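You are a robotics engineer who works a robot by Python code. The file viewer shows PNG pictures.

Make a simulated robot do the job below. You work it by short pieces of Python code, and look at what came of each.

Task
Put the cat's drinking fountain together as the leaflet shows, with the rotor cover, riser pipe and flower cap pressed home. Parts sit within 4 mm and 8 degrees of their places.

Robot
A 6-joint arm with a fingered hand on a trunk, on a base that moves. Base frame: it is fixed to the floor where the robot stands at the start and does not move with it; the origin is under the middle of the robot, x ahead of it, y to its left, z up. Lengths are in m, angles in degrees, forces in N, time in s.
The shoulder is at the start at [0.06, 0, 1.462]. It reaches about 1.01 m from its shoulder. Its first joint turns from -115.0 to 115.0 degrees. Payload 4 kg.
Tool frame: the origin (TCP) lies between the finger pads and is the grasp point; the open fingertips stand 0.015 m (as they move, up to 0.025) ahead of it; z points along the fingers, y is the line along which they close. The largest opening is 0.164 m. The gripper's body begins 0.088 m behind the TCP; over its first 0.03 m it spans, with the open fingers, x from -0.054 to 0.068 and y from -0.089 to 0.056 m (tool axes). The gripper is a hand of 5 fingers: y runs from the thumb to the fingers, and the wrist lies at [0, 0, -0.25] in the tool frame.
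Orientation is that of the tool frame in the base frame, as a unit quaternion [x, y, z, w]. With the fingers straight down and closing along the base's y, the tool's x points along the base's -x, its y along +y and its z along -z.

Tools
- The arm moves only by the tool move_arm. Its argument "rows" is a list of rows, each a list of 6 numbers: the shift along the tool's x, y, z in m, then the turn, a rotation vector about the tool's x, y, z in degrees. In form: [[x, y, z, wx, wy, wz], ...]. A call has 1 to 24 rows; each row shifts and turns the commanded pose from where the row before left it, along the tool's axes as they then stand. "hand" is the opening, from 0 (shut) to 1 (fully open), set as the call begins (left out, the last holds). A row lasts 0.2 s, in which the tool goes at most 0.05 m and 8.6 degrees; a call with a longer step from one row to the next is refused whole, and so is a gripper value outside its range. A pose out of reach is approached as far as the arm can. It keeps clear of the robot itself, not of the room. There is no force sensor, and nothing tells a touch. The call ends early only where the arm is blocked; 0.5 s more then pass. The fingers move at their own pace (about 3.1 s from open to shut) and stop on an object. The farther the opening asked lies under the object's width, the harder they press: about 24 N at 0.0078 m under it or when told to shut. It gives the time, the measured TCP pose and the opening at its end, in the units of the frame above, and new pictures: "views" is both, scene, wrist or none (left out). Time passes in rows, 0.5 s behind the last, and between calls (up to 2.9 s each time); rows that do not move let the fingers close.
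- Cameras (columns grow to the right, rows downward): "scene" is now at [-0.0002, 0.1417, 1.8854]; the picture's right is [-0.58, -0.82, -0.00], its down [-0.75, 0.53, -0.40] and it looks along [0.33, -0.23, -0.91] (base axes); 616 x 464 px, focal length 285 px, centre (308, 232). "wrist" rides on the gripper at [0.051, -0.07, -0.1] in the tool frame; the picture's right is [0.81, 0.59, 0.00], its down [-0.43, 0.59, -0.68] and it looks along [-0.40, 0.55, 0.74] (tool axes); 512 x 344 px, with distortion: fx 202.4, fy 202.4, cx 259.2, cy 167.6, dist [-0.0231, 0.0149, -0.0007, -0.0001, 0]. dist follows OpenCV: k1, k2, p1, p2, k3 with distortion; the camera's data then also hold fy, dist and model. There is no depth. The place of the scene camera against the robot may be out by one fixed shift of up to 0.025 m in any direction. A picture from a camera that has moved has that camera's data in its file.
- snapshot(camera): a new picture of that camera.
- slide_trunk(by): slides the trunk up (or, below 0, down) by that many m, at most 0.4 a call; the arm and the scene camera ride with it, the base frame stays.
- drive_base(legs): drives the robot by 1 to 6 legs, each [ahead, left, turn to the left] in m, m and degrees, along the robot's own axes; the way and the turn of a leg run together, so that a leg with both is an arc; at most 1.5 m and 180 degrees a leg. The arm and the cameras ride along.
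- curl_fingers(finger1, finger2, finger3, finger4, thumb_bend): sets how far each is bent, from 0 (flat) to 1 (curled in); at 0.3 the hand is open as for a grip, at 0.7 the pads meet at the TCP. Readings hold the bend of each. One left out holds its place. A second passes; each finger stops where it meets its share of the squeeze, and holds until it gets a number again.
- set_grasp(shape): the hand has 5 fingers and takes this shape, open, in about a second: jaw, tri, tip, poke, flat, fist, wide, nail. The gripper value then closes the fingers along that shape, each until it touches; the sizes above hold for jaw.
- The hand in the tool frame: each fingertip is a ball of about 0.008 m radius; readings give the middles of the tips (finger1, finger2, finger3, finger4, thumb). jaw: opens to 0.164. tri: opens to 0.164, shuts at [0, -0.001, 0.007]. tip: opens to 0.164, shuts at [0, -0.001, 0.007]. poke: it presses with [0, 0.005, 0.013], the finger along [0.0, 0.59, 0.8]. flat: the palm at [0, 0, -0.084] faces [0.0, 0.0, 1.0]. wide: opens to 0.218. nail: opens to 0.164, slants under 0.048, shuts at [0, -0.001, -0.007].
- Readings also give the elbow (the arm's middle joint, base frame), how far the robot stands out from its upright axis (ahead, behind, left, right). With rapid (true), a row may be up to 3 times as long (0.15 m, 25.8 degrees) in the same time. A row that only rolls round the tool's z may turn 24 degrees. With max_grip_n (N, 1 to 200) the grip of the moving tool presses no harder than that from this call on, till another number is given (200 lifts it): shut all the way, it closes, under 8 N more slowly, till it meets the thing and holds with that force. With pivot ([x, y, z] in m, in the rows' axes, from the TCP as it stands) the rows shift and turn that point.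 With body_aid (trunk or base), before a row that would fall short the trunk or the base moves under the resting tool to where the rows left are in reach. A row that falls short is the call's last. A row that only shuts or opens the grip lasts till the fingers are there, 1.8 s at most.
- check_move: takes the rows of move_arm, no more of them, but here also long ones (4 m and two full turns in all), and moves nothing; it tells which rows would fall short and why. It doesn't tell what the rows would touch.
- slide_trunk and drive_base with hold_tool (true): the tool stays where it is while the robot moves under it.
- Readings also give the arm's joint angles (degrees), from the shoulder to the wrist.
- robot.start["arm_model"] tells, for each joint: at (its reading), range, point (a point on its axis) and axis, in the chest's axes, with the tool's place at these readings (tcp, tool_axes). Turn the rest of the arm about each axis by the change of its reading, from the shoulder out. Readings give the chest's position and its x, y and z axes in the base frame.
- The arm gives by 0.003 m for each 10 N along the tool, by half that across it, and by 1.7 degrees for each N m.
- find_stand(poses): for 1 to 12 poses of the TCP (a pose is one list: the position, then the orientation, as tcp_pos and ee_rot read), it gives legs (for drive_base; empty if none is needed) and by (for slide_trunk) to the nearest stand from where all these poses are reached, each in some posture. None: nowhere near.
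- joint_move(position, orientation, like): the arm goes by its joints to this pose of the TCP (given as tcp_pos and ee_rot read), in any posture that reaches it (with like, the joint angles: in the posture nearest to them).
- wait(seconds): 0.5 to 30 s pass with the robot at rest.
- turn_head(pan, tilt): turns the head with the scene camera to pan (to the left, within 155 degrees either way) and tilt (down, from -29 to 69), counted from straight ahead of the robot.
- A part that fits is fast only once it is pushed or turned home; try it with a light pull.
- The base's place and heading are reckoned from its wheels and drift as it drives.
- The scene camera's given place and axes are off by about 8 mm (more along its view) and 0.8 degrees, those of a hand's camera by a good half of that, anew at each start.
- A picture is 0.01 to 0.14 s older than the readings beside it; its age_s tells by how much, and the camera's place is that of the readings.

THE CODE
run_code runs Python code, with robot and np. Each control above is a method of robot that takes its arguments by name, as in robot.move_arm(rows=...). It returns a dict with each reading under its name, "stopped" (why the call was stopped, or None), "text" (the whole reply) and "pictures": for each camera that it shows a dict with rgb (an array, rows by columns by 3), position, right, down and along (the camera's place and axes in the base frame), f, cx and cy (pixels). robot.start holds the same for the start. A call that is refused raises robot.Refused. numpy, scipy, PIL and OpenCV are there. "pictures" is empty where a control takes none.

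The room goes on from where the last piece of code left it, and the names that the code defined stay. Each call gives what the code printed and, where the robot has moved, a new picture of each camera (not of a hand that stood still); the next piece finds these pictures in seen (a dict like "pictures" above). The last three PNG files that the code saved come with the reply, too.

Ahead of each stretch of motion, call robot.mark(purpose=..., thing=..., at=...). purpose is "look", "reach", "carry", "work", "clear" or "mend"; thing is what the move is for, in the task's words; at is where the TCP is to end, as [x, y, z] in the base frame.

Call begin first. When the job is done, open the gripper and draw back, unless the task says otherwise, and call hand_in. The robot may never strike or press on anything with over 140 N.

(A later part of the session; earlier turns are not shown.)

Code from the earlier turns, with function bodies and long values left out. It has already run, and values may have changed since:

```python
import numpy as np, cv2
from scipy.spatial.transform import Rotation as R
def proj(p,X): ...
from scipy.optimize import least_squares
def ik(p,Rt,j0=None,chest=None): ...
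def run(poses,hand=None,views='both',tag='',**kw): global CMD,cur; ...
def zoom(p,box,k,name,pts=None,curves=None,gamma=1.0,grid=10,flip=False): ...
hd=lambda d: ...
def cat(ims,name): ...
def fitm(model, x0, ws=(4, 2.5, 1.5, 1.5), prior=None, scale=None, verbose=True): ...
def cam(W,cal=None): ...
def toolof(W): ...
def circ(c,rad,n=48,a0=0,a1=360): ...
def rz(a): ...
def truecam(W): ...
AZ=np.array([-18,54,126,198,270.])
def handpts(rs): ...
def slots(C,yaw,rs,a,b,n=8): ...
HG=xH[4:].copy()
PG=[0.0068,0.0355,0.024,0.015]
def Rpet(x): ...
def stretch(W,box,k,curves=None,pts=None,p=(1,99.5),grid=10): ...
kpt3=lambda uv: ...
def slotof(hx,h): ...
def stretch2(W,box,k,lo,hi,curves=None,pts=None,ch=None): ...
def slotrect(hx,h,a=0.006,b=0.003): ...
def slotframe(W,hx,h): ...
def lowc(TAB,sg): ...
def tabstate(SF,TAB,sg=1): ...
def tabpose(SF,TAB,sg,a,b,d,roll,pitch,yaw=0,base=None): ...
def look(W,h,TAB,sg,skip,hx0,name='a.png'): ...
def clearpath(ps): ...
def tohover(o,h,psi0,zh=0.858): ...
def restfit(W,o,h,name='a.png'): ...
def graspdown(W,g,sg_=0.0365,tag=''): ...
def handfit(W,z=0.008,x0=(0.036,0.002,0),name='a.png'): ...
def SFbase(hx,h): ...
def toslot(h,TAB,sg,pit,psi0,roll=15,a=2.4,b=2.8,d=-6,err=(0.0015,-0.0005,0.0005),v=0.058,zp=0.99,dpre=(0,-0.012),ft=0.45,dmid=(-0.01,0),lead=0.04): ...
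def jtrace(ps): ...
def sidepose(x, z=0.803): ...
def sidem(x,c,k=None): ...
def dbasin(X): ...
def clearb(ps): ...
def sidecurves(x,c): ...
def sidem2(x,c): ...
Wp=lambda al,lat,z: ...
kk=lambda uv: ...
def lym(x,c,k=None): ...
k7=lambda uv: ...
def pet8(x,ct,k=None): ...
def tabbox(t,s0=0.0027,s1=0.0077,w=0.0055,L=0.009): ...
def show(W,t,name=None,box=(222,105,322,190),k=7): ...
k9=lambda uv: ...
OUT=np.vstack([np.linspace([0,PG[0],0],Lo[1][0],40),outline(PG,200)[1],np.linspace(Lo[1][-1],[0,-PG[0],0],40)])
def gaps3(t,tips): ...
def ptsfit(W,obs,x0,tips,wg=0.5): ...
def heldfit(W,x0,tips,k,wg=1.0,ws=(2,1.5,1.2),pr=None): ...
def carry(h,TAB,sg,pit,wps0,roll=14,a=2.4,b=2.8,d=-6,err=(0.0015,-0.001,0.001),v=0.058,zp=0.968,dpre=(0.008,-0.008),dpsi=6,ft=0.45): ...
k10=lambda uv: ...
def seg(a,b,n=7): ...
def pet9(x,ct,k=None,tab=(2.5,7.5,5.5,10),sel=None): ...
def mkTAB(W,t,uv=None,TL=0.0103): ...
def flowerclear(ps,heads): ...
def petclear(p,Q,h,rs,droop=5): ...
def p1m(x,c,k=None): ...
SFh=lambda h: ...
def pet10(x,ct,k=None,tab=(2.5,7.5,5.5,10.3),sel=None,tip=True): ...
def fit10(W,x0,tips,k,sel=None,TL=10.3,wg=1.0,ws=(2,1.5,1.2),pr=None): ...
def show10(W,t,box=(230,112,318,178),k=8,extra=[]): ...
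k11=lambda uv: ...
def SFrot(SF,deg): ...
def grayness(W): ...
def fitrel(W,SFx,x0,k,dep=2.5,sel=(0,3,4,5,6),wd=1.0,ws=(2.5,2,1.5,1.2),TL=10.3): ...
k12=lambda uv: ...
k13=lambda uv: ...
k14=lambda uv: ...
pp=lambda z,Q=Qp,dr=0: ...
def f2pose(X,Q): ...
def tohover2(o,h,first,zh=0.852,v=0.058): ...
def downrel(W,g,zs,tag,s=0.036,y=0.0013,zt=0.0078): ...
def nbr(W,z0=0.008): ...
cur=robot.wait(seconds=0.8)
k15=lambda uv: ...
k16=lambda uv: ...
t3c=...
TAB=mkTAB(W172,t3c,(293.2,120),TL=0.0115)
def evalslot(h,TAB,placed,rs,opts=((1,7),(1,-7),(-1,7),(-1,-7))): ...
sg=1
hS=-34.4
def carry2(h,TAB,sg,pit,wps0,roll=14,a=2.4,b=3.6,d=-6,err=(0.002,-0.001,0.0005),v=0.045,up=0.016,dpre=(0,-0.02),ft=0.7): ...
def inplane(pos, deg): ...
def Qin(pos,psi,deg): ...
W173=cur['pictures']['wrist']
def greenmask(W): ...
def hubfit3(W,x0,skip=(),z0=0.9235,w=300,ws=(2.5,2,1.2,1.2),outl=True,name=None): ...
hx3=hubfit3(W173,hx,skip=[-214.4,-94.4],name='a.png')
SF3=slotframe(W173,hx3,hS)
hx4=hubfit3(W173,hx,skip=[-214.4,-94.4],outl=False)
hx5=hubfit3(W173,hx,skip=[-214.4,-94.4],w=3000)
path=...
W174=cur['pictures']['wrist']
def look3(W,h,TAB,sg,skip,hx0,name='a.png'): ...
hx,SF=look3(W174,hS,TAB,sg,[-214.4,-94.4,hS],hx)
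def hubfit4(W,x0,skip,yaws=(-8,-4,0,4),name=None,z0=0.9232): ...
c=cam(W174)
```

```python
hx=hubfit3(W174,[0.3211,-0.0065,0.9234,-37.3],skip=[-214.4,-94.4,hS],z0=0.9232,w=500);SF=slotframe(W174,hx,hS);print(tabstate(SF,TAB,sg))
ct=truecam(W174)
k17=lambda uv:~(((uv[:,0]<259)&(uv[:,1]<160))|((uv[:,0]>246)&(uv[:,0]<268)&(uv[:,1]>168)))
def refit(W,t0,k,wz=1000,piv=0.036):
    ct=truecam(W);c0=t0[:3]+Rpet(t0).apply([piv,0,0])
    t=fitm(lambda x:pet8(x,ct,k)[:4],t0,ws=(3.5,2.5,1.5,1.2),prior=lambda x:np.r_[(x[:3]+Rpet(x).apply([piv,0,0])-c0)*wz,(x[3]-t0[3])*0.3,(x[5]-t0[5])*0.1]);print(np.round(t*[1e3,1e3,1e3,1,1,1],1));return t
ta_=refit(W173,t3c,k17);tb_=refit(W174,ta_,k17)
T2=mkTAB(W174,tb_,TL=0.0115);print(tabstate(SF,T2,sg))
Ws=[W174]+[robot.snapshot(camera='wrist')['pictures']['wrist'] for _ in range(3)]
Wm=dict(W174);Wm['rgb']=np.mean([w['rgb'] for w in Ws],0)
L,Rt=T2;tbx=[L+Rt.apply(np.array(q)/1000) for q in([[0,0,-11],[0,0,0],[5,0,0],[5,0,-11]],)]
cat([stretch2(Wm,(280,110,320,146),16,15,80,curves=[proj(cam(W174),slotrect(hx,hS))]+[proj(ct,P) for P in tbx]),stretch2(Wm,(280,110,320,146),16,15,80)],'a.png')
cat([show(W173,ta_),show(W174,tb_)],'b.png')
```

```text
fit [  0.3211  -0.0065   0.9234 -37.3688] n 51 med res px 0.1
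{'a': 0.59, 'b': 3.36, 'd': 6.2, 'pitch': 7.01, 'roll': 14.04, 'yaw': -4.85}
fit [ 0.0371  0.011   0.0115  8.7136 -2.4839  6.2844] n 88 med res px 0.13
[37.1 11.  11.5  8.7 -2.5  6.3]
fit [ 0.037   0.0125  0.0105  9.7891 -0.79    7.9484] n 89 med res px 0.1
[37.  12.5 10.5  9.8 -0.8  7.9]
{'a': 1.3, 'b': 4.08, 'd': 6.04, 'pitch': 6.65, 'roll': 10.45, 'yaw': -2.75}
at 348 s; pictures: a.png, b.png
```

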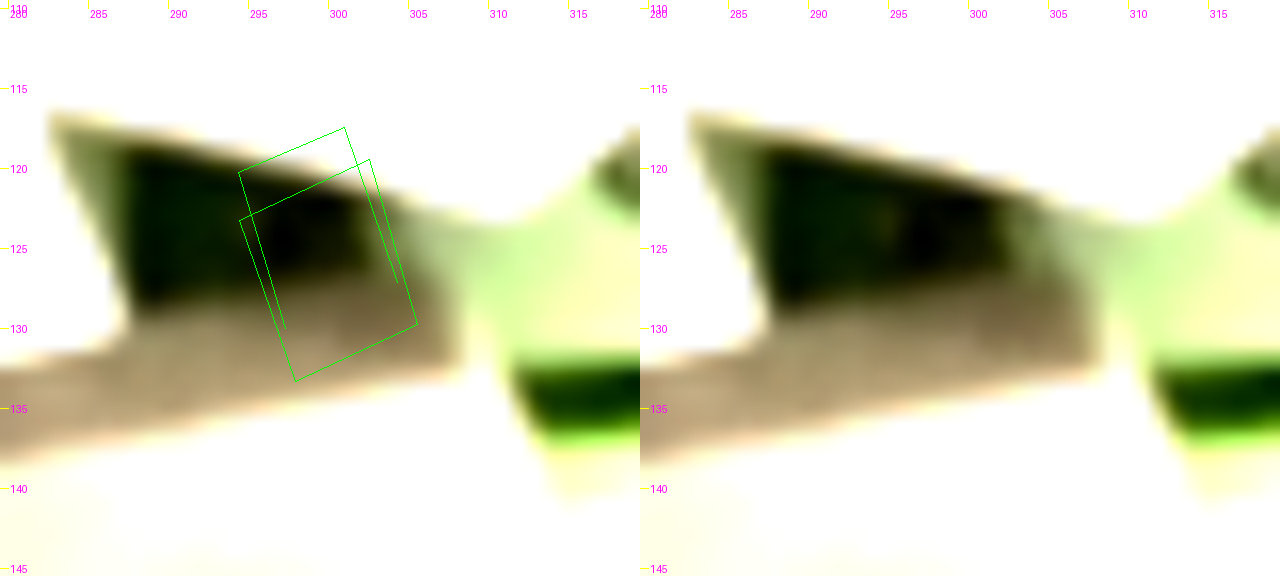

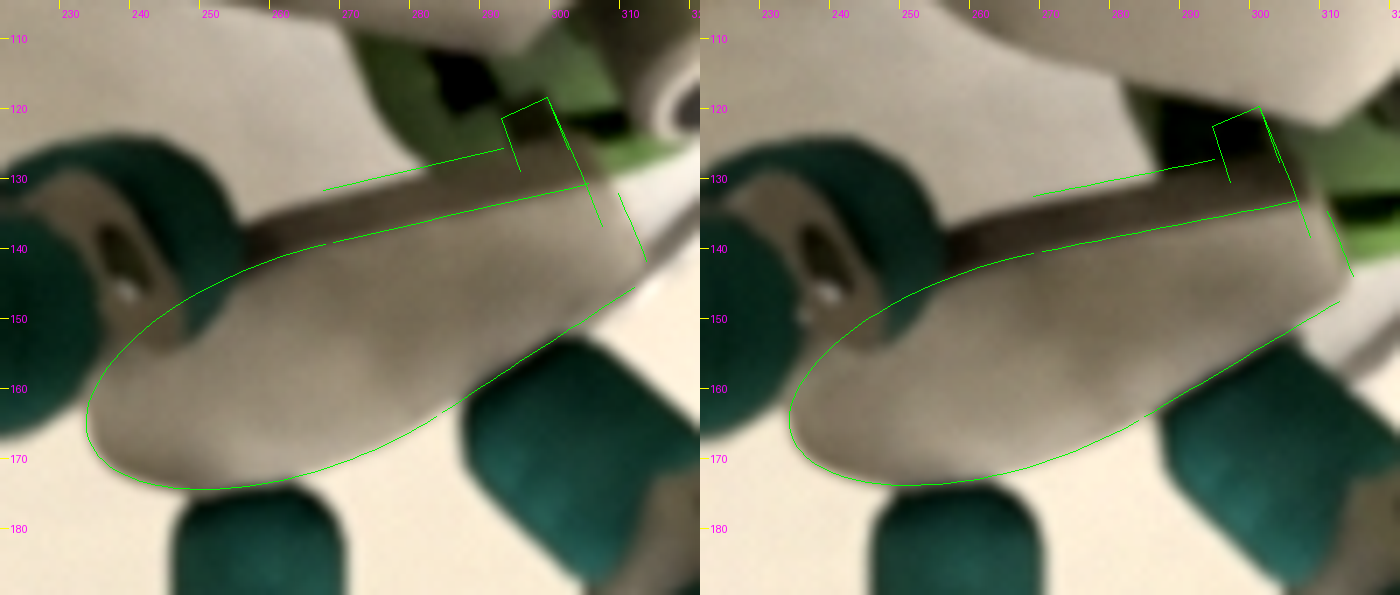

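```python
def alongray(W,TAB,dl):
    r=TAB[0]-truecam(W)['position'];r/=np.linalg.norm(r);return (TAB[0]+dl*r,TAB[1])
TABs=alongray(W174,TAB,-0.0027);s0=tabstate(SF,TABs,sg);print(s0)
path=[tabpose(SF,TABs,sg,s0['a']+da,s0['b']+db,s0['d']+dd,ro,pi,yaw=ya) for da,db,dd,ro,pi,ya in ((0,-0.1,-0.7,13,6.5,-1.5),(0,-0.6,0.0,9,5.5,-0.3),(0,-0.8,2.2,5,4,0))]
print(jtrace(path))
robot.mark(purpose='carry',thing='petal 3',at=path[-1][0].tolist())
run(path,views='wrist',tag='petal3 deeper')
W175=cur['pictures']['wrist'];print(np.round(np.array(cur['fingertips'])[[1,2,4]]*1000,1).tolist())
cat([show(W174,ta_),show(W175,ta_)],'b.png')
hx,SF=look3(W175,hS,TAB,sg,[-214.4,-94.4,hS],hx+[0,0,0,-1])
```

```text
{'a': 0.42, 'b': 1.34, 'd': 4.43, 'pitch': 7.01, 'roll': 14.04, 'yaw': -4.85}
[[132, -52, -24, -20], [133, -45, -20, -21], [132, -37, -17, -24]]
t 349.4 tcp [ 0.3605 -0.0472  0.9413] err mm [ 1.9 -0.9  0.2] rot err [-0.1  0.1 -0. ] w 0.0999 j [-0.2, 58.1, 0.0, 132.0, -37.9, -16.3, -22.8] chest z 1.4403 stopped None
[[17.3, 23.7, 9.1], [-14.3, 19.1, 7.7], [-0.3, -13.8, 6.7]]
fit [  0.3194  -0.0076   0.924  -45.3582] n 54 med res px 0.07
hub [  0.3194  -0.0076   0.924  -45.3582] state {'a': -0.09, 'b': 6.24, 'd': 9.14, 'pitch': 4.09, 'roll': 4.87, 'yaw': -8.06}
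at 349 s; pictures: scene, wrist, b.png, a.png
```

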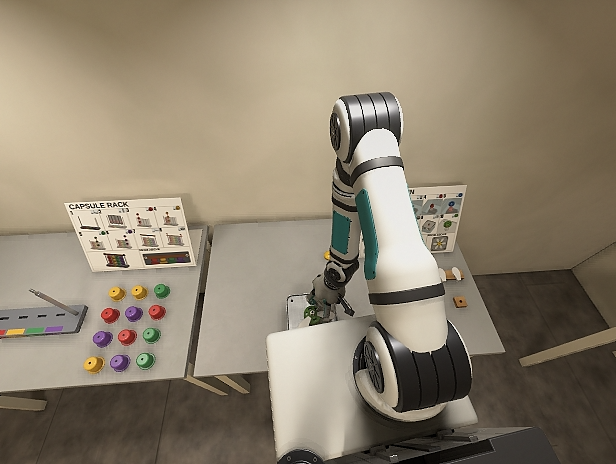

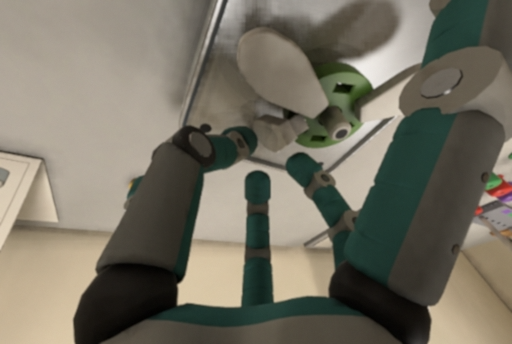

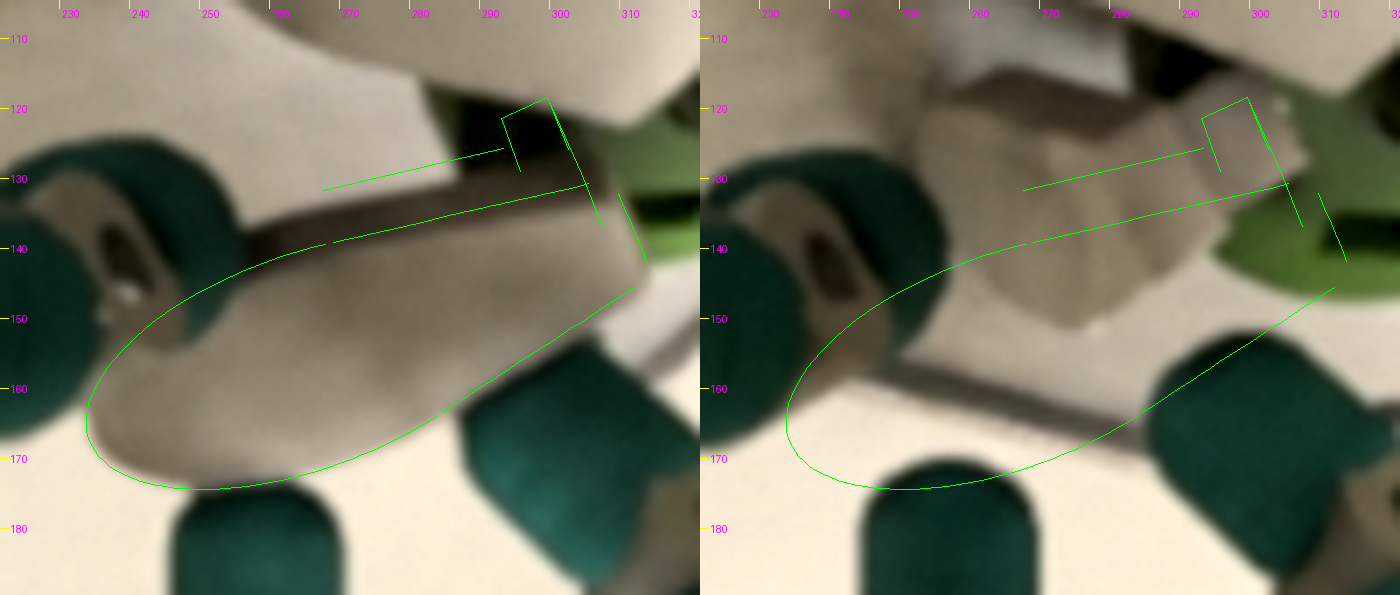

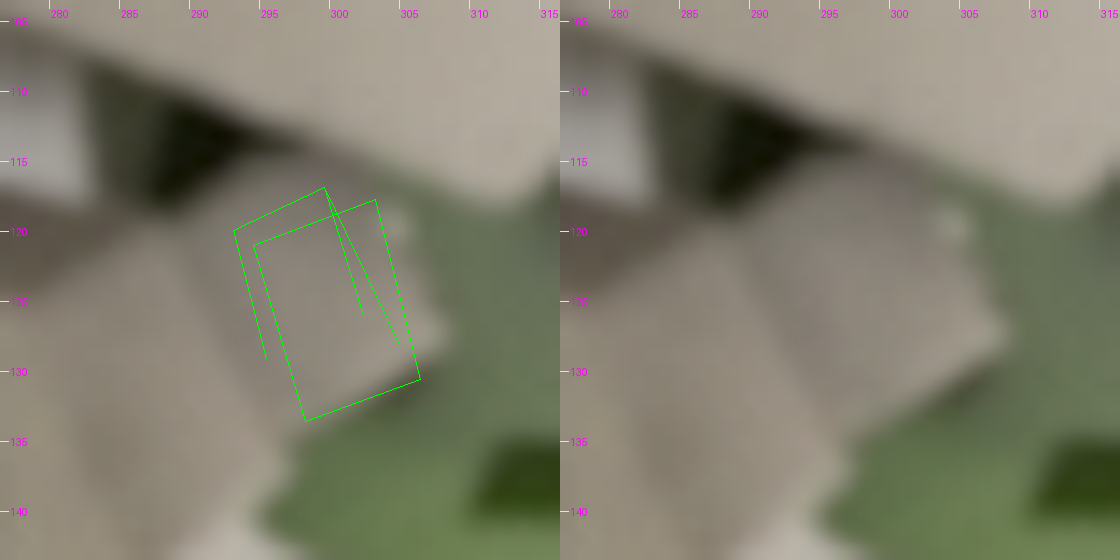

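```python
W176=robot.snapshot(camera='wrist')['pictures']['wrist']
stretch(W176,(200,40,380,200),6).save('a.png')
S20=robot.snapshot(camera='scene')['pictures']['scene']
zoom(S20,(280,270,360,335),12,'s.png')
```

```text
at 349 s; pictures: a.png, s.png
```

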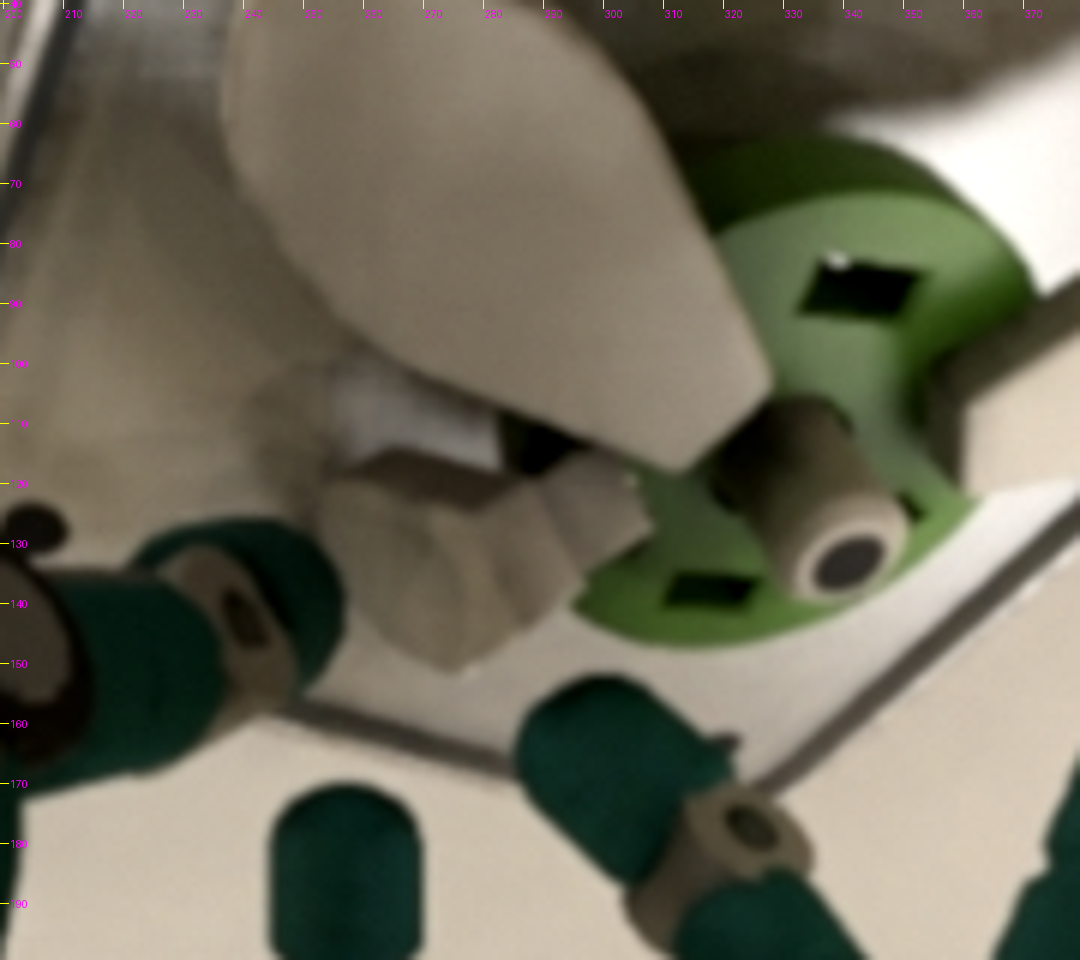

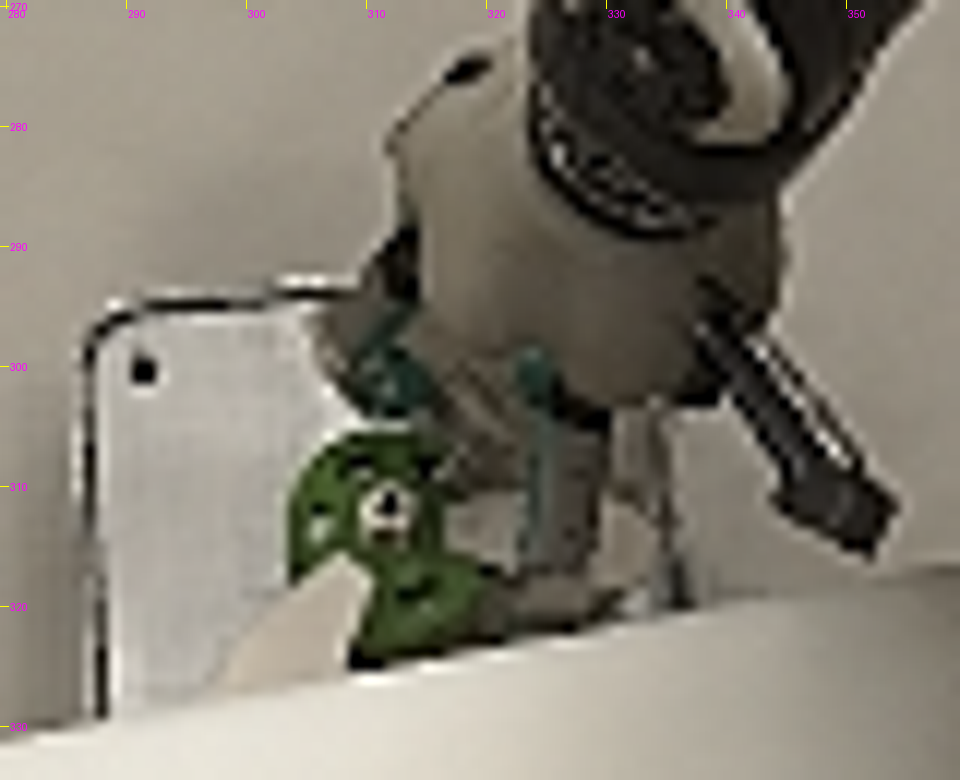

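```python
Ws=[W176]+[robot.snapshot(camera='wrist')['pictures']['wrist'] for _ in range(3)]
Wm=dict(W176);Wm['rgb']=np.mean([w['rgb'] for w in Ws],0).astype(np.uint8);Wm.pop('_f',None)
hx=hubfit3(Wm,[0.3194,-0.0076,0.924,-45.3],skip=[-225,-105,-45],z0=0.9235,w=500);c=cam(Wm)
stretch2(Wm,(244,104,316,160),15,50,170).save('a.png')
def Rb(x): return rz(x[3])*R.from_euler('xy',[x[5],x[4]],degrees=True)
def wire(x,TL=11.5):
    o=np.array(x[:3]);Rr=Rb(x);w0=6.8
    T=lambda P:o+Rr.apply(np.array(P)/1000)
    cs=[T(OUT*1000),T(OUT[140:]*1000-[0,0,8]),T([[0,w0,0],[0,-w0,0],[0,-w0,-8],[0,w0,-8],[0,w0,0]]),T([[2.5,5.5,-8],[2.5,5.5,-8-TL],[2.5,-5.5,-8-TL],[2.5,-5.5,-8],[7.5,-5.5,-8],[7.5,-5.5,-8-TL],[2.5,-5.5,-8-TL]])]
    return cs
obs=[((0,-6.8,0),(280,124.3)),((0,6.8,0),(289,143)),((0,-6.8,-8),(289,120)),((0,6.8,-8),(297,137)),((2.5,-5.5,-19.5),(300,114.5)),((2.5,5.5,-19.5),(308.3,127.5)),((26.7,13.95,0),(275,151.5)),((26.7,-13.95,-8),(266,114))]
def res(x):
    r=[proj(c,x[:3]+Rb(x).apply(np.array(P)/1000))[0]-uv for P,uv in obs]
    V=x[:3]+Rb(x).apply(OUT-[0,0,0.008])
    return np.r_[np.concatenate(r),(V[:,2].min()-0.887)*700]
o=least_squares(res,[0.34,-0.03,0.935,-45,55,0],x_scale=[1e-3]*3+[1]*3,loss='soft_l1');xl=o.x;print(np.round(xl,4),np.round(o.fun,1))
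stretch2(Wm,(244,104,316,160),15,50,170,curves=[proj(c,P) for P in wire(xl)]+[proj(c,slotrect(hx,-45))]).save('b.png')
loc=lambda X:np.round(rz(-hx[3]).apply(np.array(X)-hx[:3])*1000,1)
for P in((0,0,0),(0,0,-8),(2.5,0,-19.5),(7.5,-5.5,-19.5),(7.5,5.5,-19.5),(7.5,0,-8),(35,0,-4),(59.5,0,-8)): print(P,loc(xl[:3]+Rb(xl).apply(np.array(P)/1000)))
```

```text
fit [  0.3208  -0.0058   0.9221 -45.9112] n 56 med res px 0.07
[ 0.3366 -0.0355  0.9341 -1.4942 45.7452 46.1306] [-0.4  0.4 -0.2  0.5  0.1 -1.3  0.9  0.4  0.8 -1.7 -0.9 -0.  -0.5  0.4
  0.2  0.4 -0.7]
(0, 0, 0) [32.3 -9.3 12. ]
(0, 0, -8) [25.4 -7.9  8.1]
(2.5, 0, -19.5) [16.8 -4.8  0.8]
(7.5, -5.5, -19.5) [19.9 -7.1 -5.6]
(7.5, 5.5, -19.5) [18.6  2.4 -0. ]
(7.5, 0, -8) [29.2 -4.3  2.8]
(35, 0, -4) [ 46.3   8.5 -15. ]
(59.5, 0, -8) [ 55.1  21.1 -34.5]
at 349 s; pictures: a.png, b.png
```

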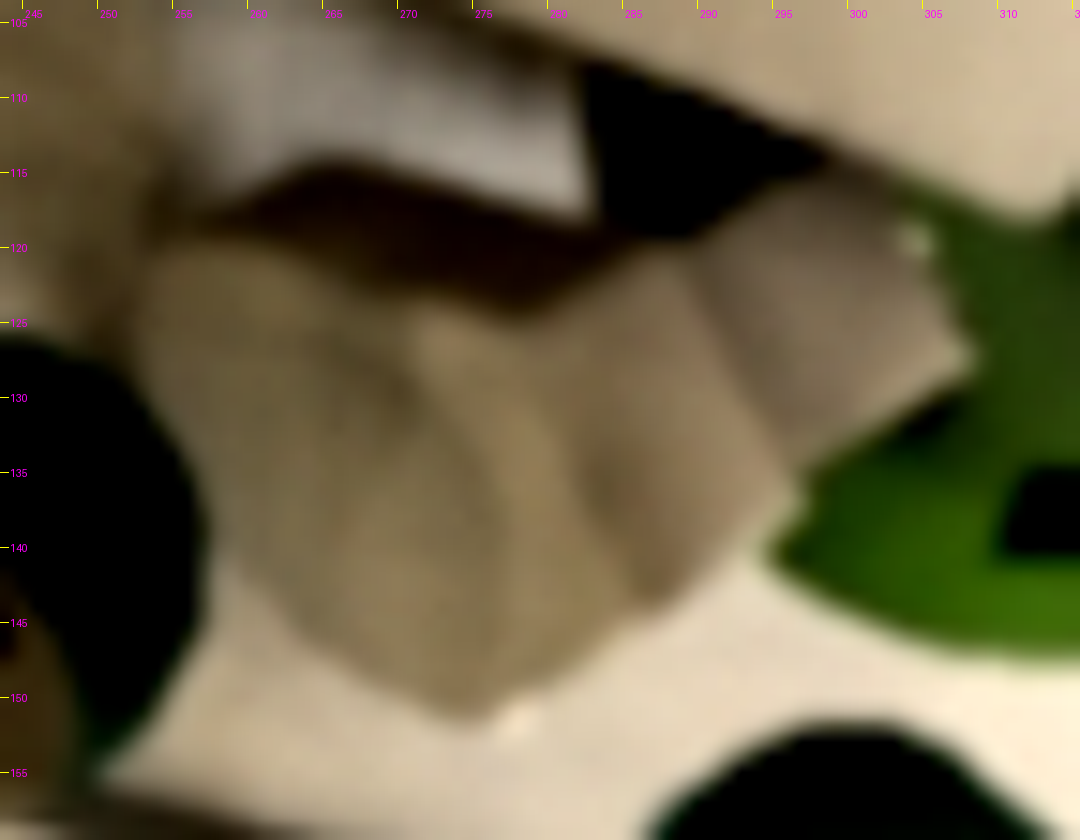

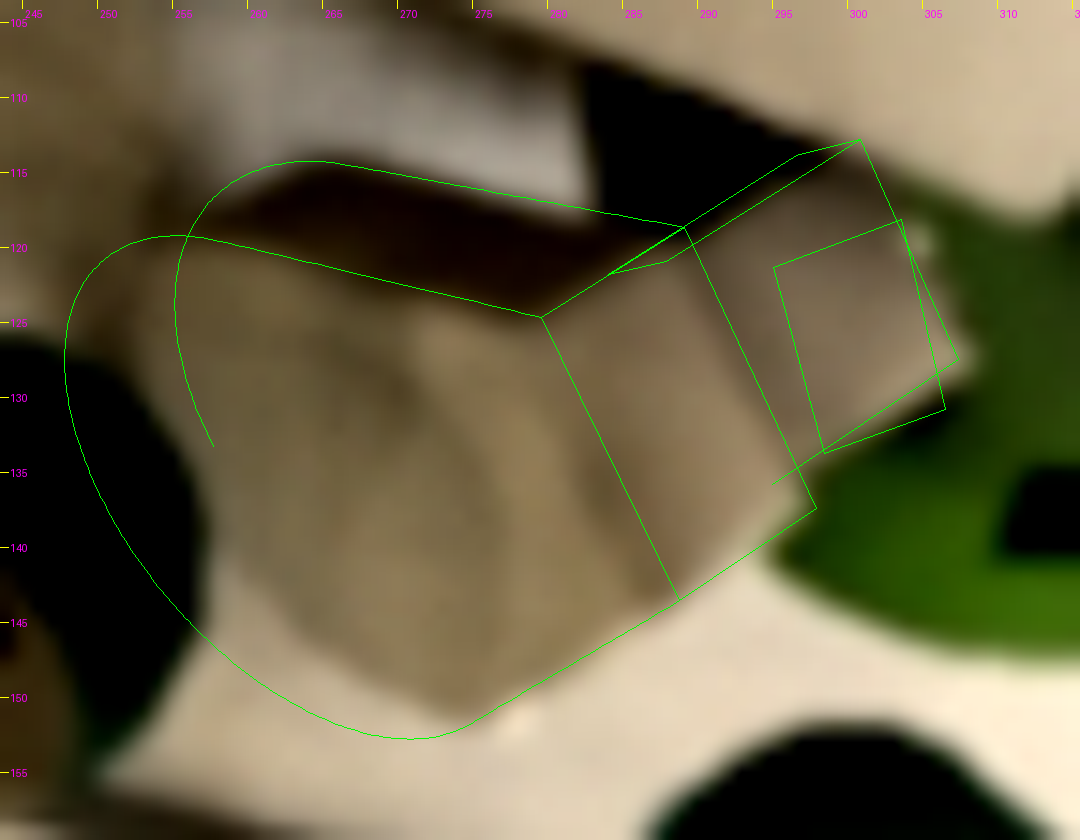

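```python
sil_top=np.array([(253,122),(252.7,126),(259,141.5),(264,146.5),(270,150),(275,151.5),(281,148.5),(260,119.8),(270,122.7)])
sil_bot=np.array([(260,116.5),(266,113.8),(275,116),(283,118.5)])
def dline(P,q):
    a=P[:-1];b=P[1:];d=b-a;t=np.clip(((q-a)*d).sum(1)/((d*d).sum(1)+1e-9),0,1);return np.linalg.norm(a+t[:,None]*d-q,axis=1).min()
obs=[((0,-6.8,0),(279.5,124.7)),((0,6.8,0),(288,144)),((0,-6.8,-8),(288.5,119.5)),((0,6.8,-8),(297,137)),((2.5,-5.5,-19.5),(301,114)),((2.5,5.5,-19.5),(308.3,127.7))]
def res(x,wl):
    r=[proj(c,x[:3]+Rb(x).apply(np.array(P)/1000))[0]-uv for P,uv in obs]
    V=x[:3]+Rb(x).apply(OUT-[0,0,0.008]);Ut=proj(c,x[:3]+Rb(x).apply(OUT));Ub=proj(c,V)
    return np.r_[np.concatenate(r),[dline(Ut,q) for q in sil_top],[dline(Ub,q) for q in sil_bot],(V[:,2].min()-0.887)*wl]
ims=[]
for wl in(500,10):
    o=least_squares(res,xl,args=(wl,),x_scale=[1e-3]*3+[1]*3,loss='soft_l1');x=o.x;print(np.round(x,4),np.round(o.fun,1))
    for P in((0,0,0),(0,0,-8),(2.5,0,-19.5),(7.5,-5.5,-19.5),(7.5,5.5,-19.5),(7.5,0,-8),(35,0,-4),(59.5,0,-8)): print(P,loc(x[:3]+Rb(x).apply(np.array(P)/1000)),end=' ')
    print('\naxes',np.round(rz(-hx[3]).apply(Rb(x).apply(np.eye(3))),2))
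    ims.append(stretch2(Wm,(240,104,316,160),9,50,170,curves=[proj(c,P) for P in wire(x)]+[proj(c,slotrect(hx,-45))]))
    if wl==500: xl2=x
cat(ims,'b.png')
```

```text
[ 0.3379 -0.0351  0.933   4.9534 48.438  50.2899] [-0.9  0.8  0.1  0.   0.1 -0.1  0.6  0.8  0.2 -0.9 -0.3 -0.1  0.3  0.5
  0.2  0.1  0.6  0.2  0.   0.4  0.   0.8  0.1  0.1  0.5 -1.7]
(0, 0, 0) [33. -8. 11.] (0, 0, -8) [25.8 -7.1  7.6] (2.5, 0, -19.5) [16.5 -4.5  0.8] (7.5, -5.5, -19.5) [19.3 -6.6 -5.7] (7.5, 5.5, -19.5) [17.8  2.7 -0.1] (7.5, 0, -8) [28.9 -3.3  2. ] (35, 0, -4) [ 44.   10.4 -16.9] (59.5, 0, -8) [ 50.7  23.5 -36.9] 
axes [[ 0.42  0.51 -0.75]
 [-0.13  0.85  0.51]
 [ 0.9  -0.11  0.42]]
[ 0.3391 -0.0338  0.9311  4.0459 48.3727 49.7535] [-0.5  0.9  0.2 -0.3  0.2  0.1  0.5  0.7  0.  -0.6 -0.7  0.   0.1  0.4
  0.2  0.   0.3  0.2  0.3  0.4  0.1  0.9  0.3  0.   0.4 -0.1]
(0, 0, 0) [32.8 -6.3  9.1] (0, 0, -8) [25.7 -5.3  5.6] (2.5, 0, -19.5) [16.4 -2.7 -1.2] (7.5, -5.5, -19.5) [19.3 -4.8 -7.7] (7.5, 5.5, -19.5) [17.9  4.6 -2.1] (7.5, 0, -8) [28.9 -1.5  0. ] (35, 0, -4) [ 44.2  12.  -18.8] (59.5, 0, -8) [ 51.1  24.9 -38.9] 
axes [[ 0.43  0.51 -0.75]
 [-0.13  0.85  0.51]
 [ 0.9  -0.12  0.43]]
at 349 s; pictures: b.png
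```

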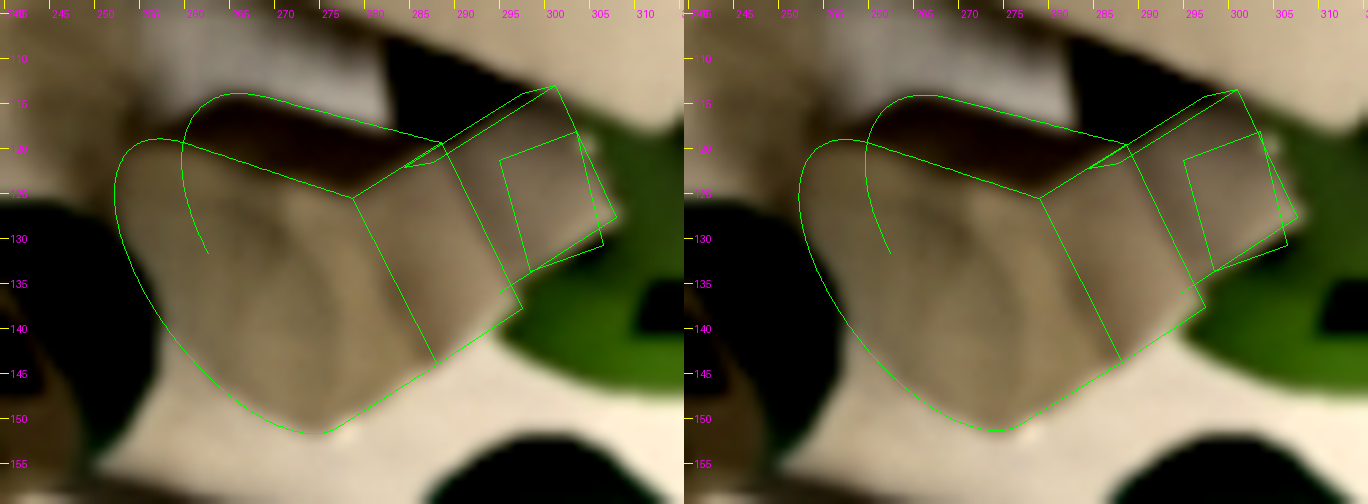

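```python
HX=np.array([0.3203,-0.0062,0.9230,-45.7])
XL=xl2.copy();XL[:3]+=np.array([0.0004,0.0004,-0.0005]);oL=XL[:3];RL=Rb(XL)
def sdpetal(q):
    # q in the petal's frame (top face z=0), signed distance
    d2=np.linalg.norm(q[:,None,:2]-OUTC[None,:,:2],axis=2).min(1);w=np.interp(q[:,0],OUT[:140,0],OUT[:140,1],left=-1,right=-1)
    d2=np.where(np.abs(q[:,1])<w,-d2,d2);dz=np.maximum(q[:,2],-0.008-q[:,2])
    return np.where((d2>0)|(dz>0),np.hypot(np.maximum(d2,0),np.maximum(dz,0)),np.maximum(d2,dz))
OUTC=np.vstack([OUT[::3],np.linspace([0,-PG[0],0],[0,PG[0],0],8)])
def seated(h,droop=5):
    hh=slotof(HX,h)[1];Rr=rz(hh)*R.from_euler('y',droop,degrees=True);return HX[:3]+rz(hh).apply([0.0155,0,0.008+0.014*np.tan(np.radians(droop))]),Rr
def world_d(X,placed):
    r=np.linalg.norm(X[:,:2]-HX[:2],axis=1);z=X[:,2]
    d=dict(pipe=np.hypot(np.maximum(r-0.007,0),np.maximum(z-0.941,0)),hub=np.hypot(np.maximum(r-0.03,0),np.maximum(np.maximum(z-HX[2],HX[2]-0.015-z),0)))
    q=rz(5.1).apply(X-[0.321,-0.005,0]);m=np.maximum(np.abs(q[:,0]),np.abs(q[:,1]))
    d['lid']=np.minimum(np.hypot(np.maximum(m-0.086,0),np.maximum(z-0.887,0)),np.hypot(np.maximum(np.abs(m-0.081)-0.005,0),np.maximum(z-0.893,0)))
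    for h in placed:
        o,Rr=seated(h);d[h]=sdpetal(Rr.inv().apply(X-o))
    return d
def handclear(p,Q,rs,placed):
    P,Rr=handpts(rs);X=p+Q.apply(P);d=world_d(X,placed);return {k:float(np.round(1000*(v-Rr).min(),1)) for k,v in d.items()}
def edgept(s,side,off=0.007):
    w=np.interp(s,OUT[:140,0],OUT[:140,1]);dw=(np.interp(s+0.001,OUT[:140,0],OUT[:140,1])-np.interp(s-0.001,OUT[:140,0],OUT[:140,1]))/0.002
    n=np.array([-dw,side,0]);n/=np.linalg.norm(n);return oL+RL.apply(np.array([s,side*w,-0.004])+off*n),RL.apply(n)
def pinchpose(A,B,fin,rot):
    r=np.linalg.norm(B-A)/1.902;az=np.radians(54 if fin==2 else 126)
    a=np.array([0,-r,0.007]);b=np.array([r*np.cos(az),r*np.sin(az),0.007]);u=(b-a)/np.linalg.norm(b-a);U=(B-A)/np.linalg.norm(B-A)
    zw=np.array([0,0,-1.]);zw-=U*(zw@U);zw/=np.linalg.norm(zw);zw=R.from_rotvec(U*np.radians(rot)).apply(zw)
    Mt=np.stack([u,[0,0,1],np.cross(u,[0,0,1])],1);Mw=np.stack([U,zw,np.cross(U,zw)],1);Q=R.from_matrix(Mw@Mt.T)
    return A-Q.apply(a),Q,r
print(AZ)
resu=[]
for fin in(2,3):
  for sA in np.arange(0.012,0.036,0.004):
    for sB in np.arange(0.02,0.049,0.004):
        A,nA=edgept(sA,-1);B,nB=edgept(sB,1);U=(B-A)/np.linalg.norm(B-A)
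        ang=max(np.degrees(np.arccos(-nA@U)),np.degrees(np.arccos(nB@U)))
        if ang>20: continue
        for rot in range(-40,41,10):
            p,Q,r=pinchpose(A,B,fin,rot);ro=r+0.005
            rs=[0.118,ro if fin==2 else 0.045,ro if fin==3 else 0.045,0.118,ro]
            cl=handclear(p,Q,rs,[-225,-105]);P,Rr=handpts(rs);cl['t']=round(1000*float((sdpetal(RL.inv().apply(p+Q.apply(P)-oL))-Rr).min()),1)
            resu.append((min(v for k,v in cl.items() if k!='t'),fin,round(sA*1e3),round(sB*1e3),rot,round(ang),round(r*1e3,1),round(float(np.degrees(np.arccos(-Q.apply([0,0,1])[2])))),round(hd(Q.apply([-1,0,0]))),cl))
resu.sort(key=lambda x:-x[0])
for r_ in resu[:25]: print(r_)
```

```text
[-18.  54. 126. 198. 270.]
(8.5, 3, 24, 44, 40, 17, np.float64(24.8), 40, -26, {'pipe': 25.8, 'hub': 8.6, 'lid': 8.5, -225: 34.8, -105: 9.6, 't': 3.4})
(8.0, 3, 24, 40, 40, 17, np.float64(24.0), 41, -20, {'pipe': 20.3, 'hub': 8.8, 'lid': 8.0, -225: 30.2, -105: 11.4, 't': 3.3})
(7.6, 3, 24, 36, 40, 18, np.float64(23.3), 42, -14, {'pipe': 14.6, 'hub': 9.1, 'lid': 7.6, -225: 26.2, -105: 13.2, 't': 3.3})
(7.5, 3, 24, 32, 30, 18, np.float64(22.5), 35, -15, {'pipe': 9.1, 'hub': 9.3, 'lid': 7.5, -225: 18.4, -105: 12.2, 't': 3.4})
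(7.0, 3, 24, 32, 40, 18, np.float64(22.5), 44, -9, {'pipe': 9.2, 'hub': 9.3, 'lid': 7.0, -225: 22.9, -105: 15.2, 't': 3.3})
(6.6, 3, 24, 36, 30, 18, np.float64(23.3), 33, -19, {'pipe': 15.0, 'hub': 6.6, 'lid': 7.9, -225: 22.7, -105: 10.1, 't': 3.4})
(5.5, 3, 20, 20, 40, 15, np.float64(19.9), 49, 1, {'pipe': 5.6, 'hub': 6.1, 'lid': 5.5, -225: 21.5, -105: 14.4, 't': 3.3})
(4.9, 3, 28, 48, 30, 19, np.float64(24.7), 30, -29, {'pipe': 27.7, 'hub': 4.9, 'lid': 5.0, -225: 34.9, -105: 10.2, 't': 3.6})
(4.8, 3, 24, 28, 20, 18, np.float64(21.7), 32, -15, {'pipe': 4.8, 'hub': 6.9, 'lid': 7.4, -225: 11.6, -105: 10.8, 't': 3.4})
(4.8, 3, 28, 48, 20, 19, np.float64(24.7), 20, -31, {'pipe': 27.8, 'hub': 4.8, 'lid': 5.3, -225: 32.2, -105: 6.9, 't': 3.6})
(4.7, 3, 24, 28, 40, 18, np.float64(21.7), 46, -4, {'pipe': 4.7, 'hub': 9.6, 'lid': 4.7, -225: 20.8, -105: 17.1, 't': 3.3})
(4.7, 3, 28, 48, 40, 19, np.float64(24.7), 40, -26, {'pipe': 28.2, 'hub': 7.8, 'lid': 4.7, -225: 37.4, -105: 13.4, 't': 3.6})
(4.6, 3, 24, 44, 30, 17, np.float64(24.8), 30, -29, {'pipe': 25.5, 'hub': 4.6, 'lid': 8.8, -225: 32.4, -105: 6.9, 't': 3.4})
(4.2, 2, 28, 28, 30, 12, np.float64(22.2), 42, -39, {'pipe': 31.0, 'hub': 8.3, 'lid': 4.2, -225: 42.0, -105: 6.3, 't': 4.0})
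(4.2, 3, 24, 40, 30, 17, np.float64(24.0), 31, -24, {'pipe': 20.4, 'hub': 4.2, 'lid': 8.4, -225: 27.5, -105: 8.4, 't': 3.4})
(4.2, 3, 28, 44, 40, 13, np.float64(24.2), 41, -20, {'pipe': 22.6, 'hub': 7.1, 'lid': 4.2, -225: 32.3, -105: 15.4, 't': 3.5})
(3.8, 2, 28, 24, 40, 18, np.float64(21.7), 52, -25, {'pipe': 27.7, 'hub': 5.9, 'lid': 3.8, -225: 45.1, -105: 14.4, 't': 4.0})
(3.8, 3, 28, 40, 40, 12, np.float64(23.7), 42, -15, {'pipe': 16.7, 'hub': 9.0, 'lid': 3.8, -225: 27.7, -105: 17.5, 't': 3.5})
(3.7, 2, 28, 24, 30, 18, np.float64(21.7), 45, -31, {'pipe': 27.5, 'hub': 5.7, 'lid': 3.7, -225: 44.8, -105: 10.2, 't': 4.0})
(3.7, 3, 28, 36, 30, 12, np.float64(23.2), 35, -15, {'pipe': 11.2, 'hub': 6.4, 'lid': 3.7, -225: 20.1, -105: 16.0, 't': 3.6})
(3.6, 2, 28, 24, 20, 18, np.float64(21.7), 40, -37, {'pipe': 27.3, 'hub': 5.4, 'lid': 3.6, -225: 33.6, -105: 5.1, 't': 4.0})
(3.6, 3, 24, 32, 20, 18, np.float64(22.5), 28, -19, {'pipe': 11.1, 'hub': 3.6, 'lid': 7.8, -225: 16.4, -105: 8.3, 't': 3.4})
(3.5, 3, 28, 48, 10, 19, np.float64(24.7), 11, -33, {'pipe': 28.1, 'hub': 5.1, 'lid': 5.6, -225: 24.8, -105: 3.5, 't': 3.5})
(3.4, 3, 28, 32, 20, 12, np.float64(22.7), 32, -15, {'pipe': 6.5, 'hub': 3.4, 'lid': 3.5, -225: 13.5, -105: 14.2, 't': 3.6})
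(3.4, 3, 28, 36, 40, 12, np.float64(23.2), 44, -9, {'pipe': 10.7, 'hub': 12.2, 'lid': 3.4, -225: 23.8, -105: 19.6, 't': 3.5})
at 349 s; pictures: none, as the robot has not moved
```

```python
def handclear2(p,Q,rs,placed,drop4=False):
    P,Rr=handpts(rs);idx=np.arange(len(P));fi=np.where(idx<135,idx//27,5)
    keep=np.ones(len(P),bool)
    if drop4: keep=~((fi==3)&(idx%27>=9))
    X=p+Q.apply(P);d=world_d(X,placed);o={}
    for k,v in d.items():
        w=np.where(keep,v-Rr,1);i=w.argmin();o[k]=(float(np.round(1000*w[i],1)),int(fi[i])+1)
    return o
def pose_from_petal(t,o=None,Rr=None):
    o=oL if o is None else o;Rr=RL if Rr is None else Rr
    Q=Rr*Rpet(t).inv();return o-Q.apply(t[:3]),Q
def tgrip(s,th,ro=0,ya=0,zmid=0.007,y=0.001):
    t=np.array([0,0,0,ya,th,ro],float);t[:3]=np.array([0,y,zmid])-Rpet(t).apply([s,0,-0.004]);return t
out=[]
for s in(0.026,0.029,0.032):
  for th in(0,8,14):
    for ro in(0,-8):
        t=tgrip(s,th,ro);p,Q=pose_from_petal(t);rs=[0.118,0.03,0.03,0.118,0.028]
        a=handclear2(p,Q,rs,[-225,-105]);b=handclear2(p,Q,rs,[-225,-105],True)
        tips=[[0,0,0],[0.0147,0.0202,0.007],[-0.0147,0.0202,0.007],[0,0,0],[0,-0.021,0.007]]
        print(s,th,ro,'h',np.round(gaps3(t,tips)[1],1),'f4 flat lid',a['lid'],'| curled',b,ik(p,Q,j0=[20,70,0,100,-45,55,-20])[0][3:])
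```

```text
0.026 0 0 h [-4. -4. -4.] f4 flat lid (-5.2, 5) | curled {'pipe': (20.4, 2), 'hub': (6.9, 2), 'lid': (-5.2, 5), -225: (39.8, 2), -105: (21.7, 5)} [  84.3   34.6   71.4 -119.4]
0.026 0 -8 h [-6.7 -6.7 -0.9] f4 flat lid (-0.9, 5) | curled {'pipe': (18.1, 2), 'hub': (4.8, 2), 'lid': (-0.9, 5), -225: (36.9, 2), -105: (21.6, 5)} [  85.4   30.4   68.5 -115.5]
0.026 8 0 h [-6. -2. -4.] f4 flat lid (-2.6, 5) | curled {'pipe': (18.7, 2), 'hub': (5.3, 2), 'lid': (-2.6, 5), -225: (37.6, 2), -105: (21.1, 5)} [  92.8   39.2   61.7 -123.7]
0.026 8 -8 h [-8.7 -4.6 -1. ] f4 flat lid (1.8, 5) | curled {'pipe': (16.7, 2), 'hub': (3.2, 2), 'lid': (1.8, 5), -225: (35.0, 2), -105: (20.6, 5)} [  93.8   34.6   58.6 -118.4]
0.026 14 0 h [-7.6 -0.4 -4. ] f4 flat lid (-1.1, 5) | curled {'pipe': (17.6, 2), 'hub': (4.1, 2), 'lid': (-1.1, 5), -225: (36.1, 2), -105: (20.1, 5)} [  98.8   43.8   54.9 -128. ]
0.026 14 -8 h [-10.1  -3.   -1. ] f4 flat lid (3.3, 5) | curled {'pipe': (15.9, 2), 'hub': (1.9, 2), 'lid': (3.3, 5), -225: (33.8, 2), -105: (19.4, 5)} [  99.7   39.    51.4 -121.6]
0.029 0 0 h [-4. -4. -4.] f4 flat lid (-7.4, 5) | curled {'pipe': (22.3, 2), 'hub': (5.7, 2), 'lid': (-7.4, 5), -225: (41.1, 2), -105: (24.7, 5)} [  83.5   34.7   71.6 -119.2]
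0.029 0 -8 h [-6.7 -6.7 -0.9] f4 flat lid (-2.9, 5) | curled {'pipe': (20.0, 2), 'hub': (3.4, 2), 'lid': (-2.9, 5), -225: (38.3, 2), -105: (24.6, 5)} [  84.6   30.4   68.7 -115.4]
0.029 8 0 h [-6. -2. -4.] f4 flat lid (-4.8, 5) | curled {'pipe': (20.6, 2), 'hub': (3.9, 2), 'lid': (-4.8, 5), -225: (39.0, 2), -105: (24.1, 5)} [  92.1   39.2   61.9 -123.5]
0.029 8 -8 h [-8.7 -4.6 -1. ] f4 flat lid (-0.3, 5) | curled {'pipe': (18.7, 2), 'hub': (1.5, 2), 'lid': (-0.3, 5), -225: (36.4, 2), -105: (23.6, 5)} [  93.1   34.6   58.8 -118.2]
0.029 14 0 h [-7.6 -0.4 -4. ] f4 flat lid (-3.0, 5) | curled {'pipe': (19.5, 2), 'hub': (2.6, 2), 'lid': (-3.0, 5), -225: (37.6, 2), -105: (23.0, 5)} [  98.2   43.8   55.  -127.8]
0.029 14 -8 h [-10.1  -3.   -1. ] f4 flat lid (1.5, 5) | curled {'pipe': (17.9, 2), 'hub': (0.2, 2), 'lid': (1.5, 5), -225: (35.2, 2), -105: (22.3, 5)} [  99.1   38.9   51.5 -121.4]
0.032 0 0 h [-4. -4. -4.] f4 flat lid (-9.1, 5) | curled {'pipe': (24.1, 2), 'hub': (5.1, 2), 'lid': (-9.1, 5), -225: (42.6, 2), -105: (27.7, 5)} [  82.8   34.7   71.8 -119. ]
0.032 0 -8 h [-6.7 -6.7 -0.9] f4 flat lid (-4.8, 5) | curled {'pipe': (21.9, 2), 'hub': (2.5, 2), 'lid': (-4.8, 5), -225: (39.8, 2), -105: (27.0, 2)} [  83.9   30.4   69.  -115.2]
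0.032 8 0 h [-6. -2. -4.] f4 flat lid (-7.0, 5) | curled {'pipe': (22.5, 2), 'hub': (3.2, 2), 'lid': (-7.0, 5), -225: (40.5, 2), -105: (27.0, 5)} [  91.5   39.2   62.1 -123.3]
0.032 8 -8 h [-8.7 -4.6 -1. ] f4 flat lid (-2.3, 5) | curled {'pipe': (20.6, 2), 'hub': (0.6, 2), 'lid': (-2.3, 5), -225: (37.9, 2), -105: (26.5, 2)} [  92.4   34.6   59.  -118. ]
0.032 14 0 h [-7.6 -0.4 -4. ] f4 flat lid (-5.3, 5) | curled {'pipe': (21.4, 2), 'hub': (1.7, 2), 'lid': (-5.3, 5), -225: (39.0, 2), -105: (25.9, 5)} [  97.6   43.8   55.2 -127.6]
0.032 14 -8 h [-10.1  -3.   -1. ] f4 flat lid (-0.5, 5) | curled {'pipe': (19.8, 2), 'hub': (-0.8, 2), 'lid': (-0.5, 5), -225: (36.7, 2), -105: (25.2, 5)} [  98.5   38.9   51.7 -121.2]
at 349 s; pictures: none, as the robot has not moved
```

```python
from scipy.optimize import minimize
AZ3={1:54,2:126,4:270}
def contact_r(t,az,gap=0.008):
    rr=np.linspace(0.045,0.01,71);P=np.stack([rr*np.cos(np.radians(az)),rr*np.sin(np.radians(az)),np.full(71,0.007)],1)
    q=Rpet(t).inv().apply(P-t[:3]);q2=q.copy();q2[:,2]=-0.004;d=sdpetal(q2);i=int(np.argmax(d<gap))
    f=(d[i-1]-gap)/(d[i-1]-d[i]+1e-12);return rr[i-1]+f*(rr[i]-rr[i-1]),q[i-1]+f*(q[i]-q[i-1])
def gripeval(v,verbose=False):
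    s,th,ro,ya,zm=v;t=tgrip(s/1000,th,ro,ya,zm/1000,0.0005);p,Q=pose_from_petal(t)
    cr=[contact_r(t,a) for a in(54,126,270)];h=np.array([c[1][2] for c in cr])*1000
    rs=[0.118,cr[0][0]+0.005,cr[1][0]+0.005,0.118,cr[2][0]+0.0045]
    cl=handclear2(p,Q,rs,[-225,-105]);m=min(x[0] for x in cl.values())
    P,Rr=handpts(rs);d=world_d(p+Q.apply(P),[]);m=min(1000*(d[k]-Rr).min() for k in('hub','lid'))
    if verbose: print(np.round(v,1),'h',np.round(h,1),'contact s',np.round([c[1][0]*1000 for c in cr],1),'r',np.round([c[0]*1000 for c in cr],1),cl,ik(p,Q,j0=[20,70,0,100,35,55,-120])[0])
    return -m+1.0*np.maximum(np.abs(h+4)-2,0).sum()+0.02*abs(ya)+0.02*abs(ro)
for s in(26,28,30):
    o=minimize(lambda u:gripeval([s,*u]),[8,-6,0,7],method='Nelder-Mead',options=dict(initial_simplex=np.array([8,-6,0,7])+np.vstack([np.zeros(4),np.diag([4,3,8,1])]),maxfev=250))
    gripeval([s,*o.x],True)
for v in([27,8,-8,0,7],[27,8,-8,10,7],[27,8,-8,-10,7]): gripeval(v,True)
```

```text
[26.   5.5 -3.  -7.4  8.2] h [-4.9 -2.  -2. ] contact s [15.3 46.7 23. ] r [22.3 30.3 21. ] {'pipe': (22.3, 2), 'hub': (4.5, 2), 'lid': (4.5, 5), -225: (40.7, 2), -105: (16.7, 5)} [  16.    83.3    0.    90.6   35.9   63.6 -113. ]
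[28.   6.1 -3.6 -9.   8. ] h [-5.3 -2.  -2. ] contact s [17.7 49.2 24.3] r [22.8 30.2 21.5] {'pipe': (23.9, 2), 'hub': (4.2, 2), 'lid': (4.2, 5), -225: (41.6, 2), -105: (17.5, 5)} [  15.7   83.     0.    90.9   36.    62.8 -111.2]
[ 30.    7.1  -4.4 -10.5   7.8] h [-6. -2. -2.] contact s [20.1 51.4 25.6] r [23.2 29.8 21.9] {'pipe': (25.3, 2), 'hub': (4.2, 2), 'lid': (4.2, 5), -225: (42.4, 2), -105: (18.2, 5)} [  15.4   82.4    0.    91.6   36.2   61.3 -109.6]
[27  8 -8  0  7] h [-8.6 -4.8 -0.9] contact s [13.4 43.9 26.6] r [23.9 28.3 21.8] {'pipe': (17.7, 2), 'hub': (2.1, 2), 'lid': (2.3, 5), -225: (35.8, 2), -105: (21.5, 5)} [  13.6   80.5    0.    93.6   34.6   58.7 -118.3]
[27  8 -8 10  7] h [-9.  -5.6 -0.3] contact s [ 8.9 38.9 30.6] r [26.  26.2 22.8] {'pipe': (13.4, 2), 'hub': (4.5, 2), 'lid': (-2.7, 5), -225: (32.8, 2), -105: (19.1, 2)} [  13.6   80.6    0.    93.5   34.6   58.7 -128.3]
[ 27   8  -8 -10   7] h [-8.1 -3.8 -1.6] contact s [17.4 49.4 22.9] r [22.7 30.9 21.2] {'pipe': (21.7, 2), 'hub': (1.8, 2), 'lid': (5.7, 4), -225: (38.8, 2), -105: (15.5, 5)} [  13.6   80.5    0.    93.6   34.6   58.7 -108.3]
at 349 s; pictures: none, as the robot has not moved
```

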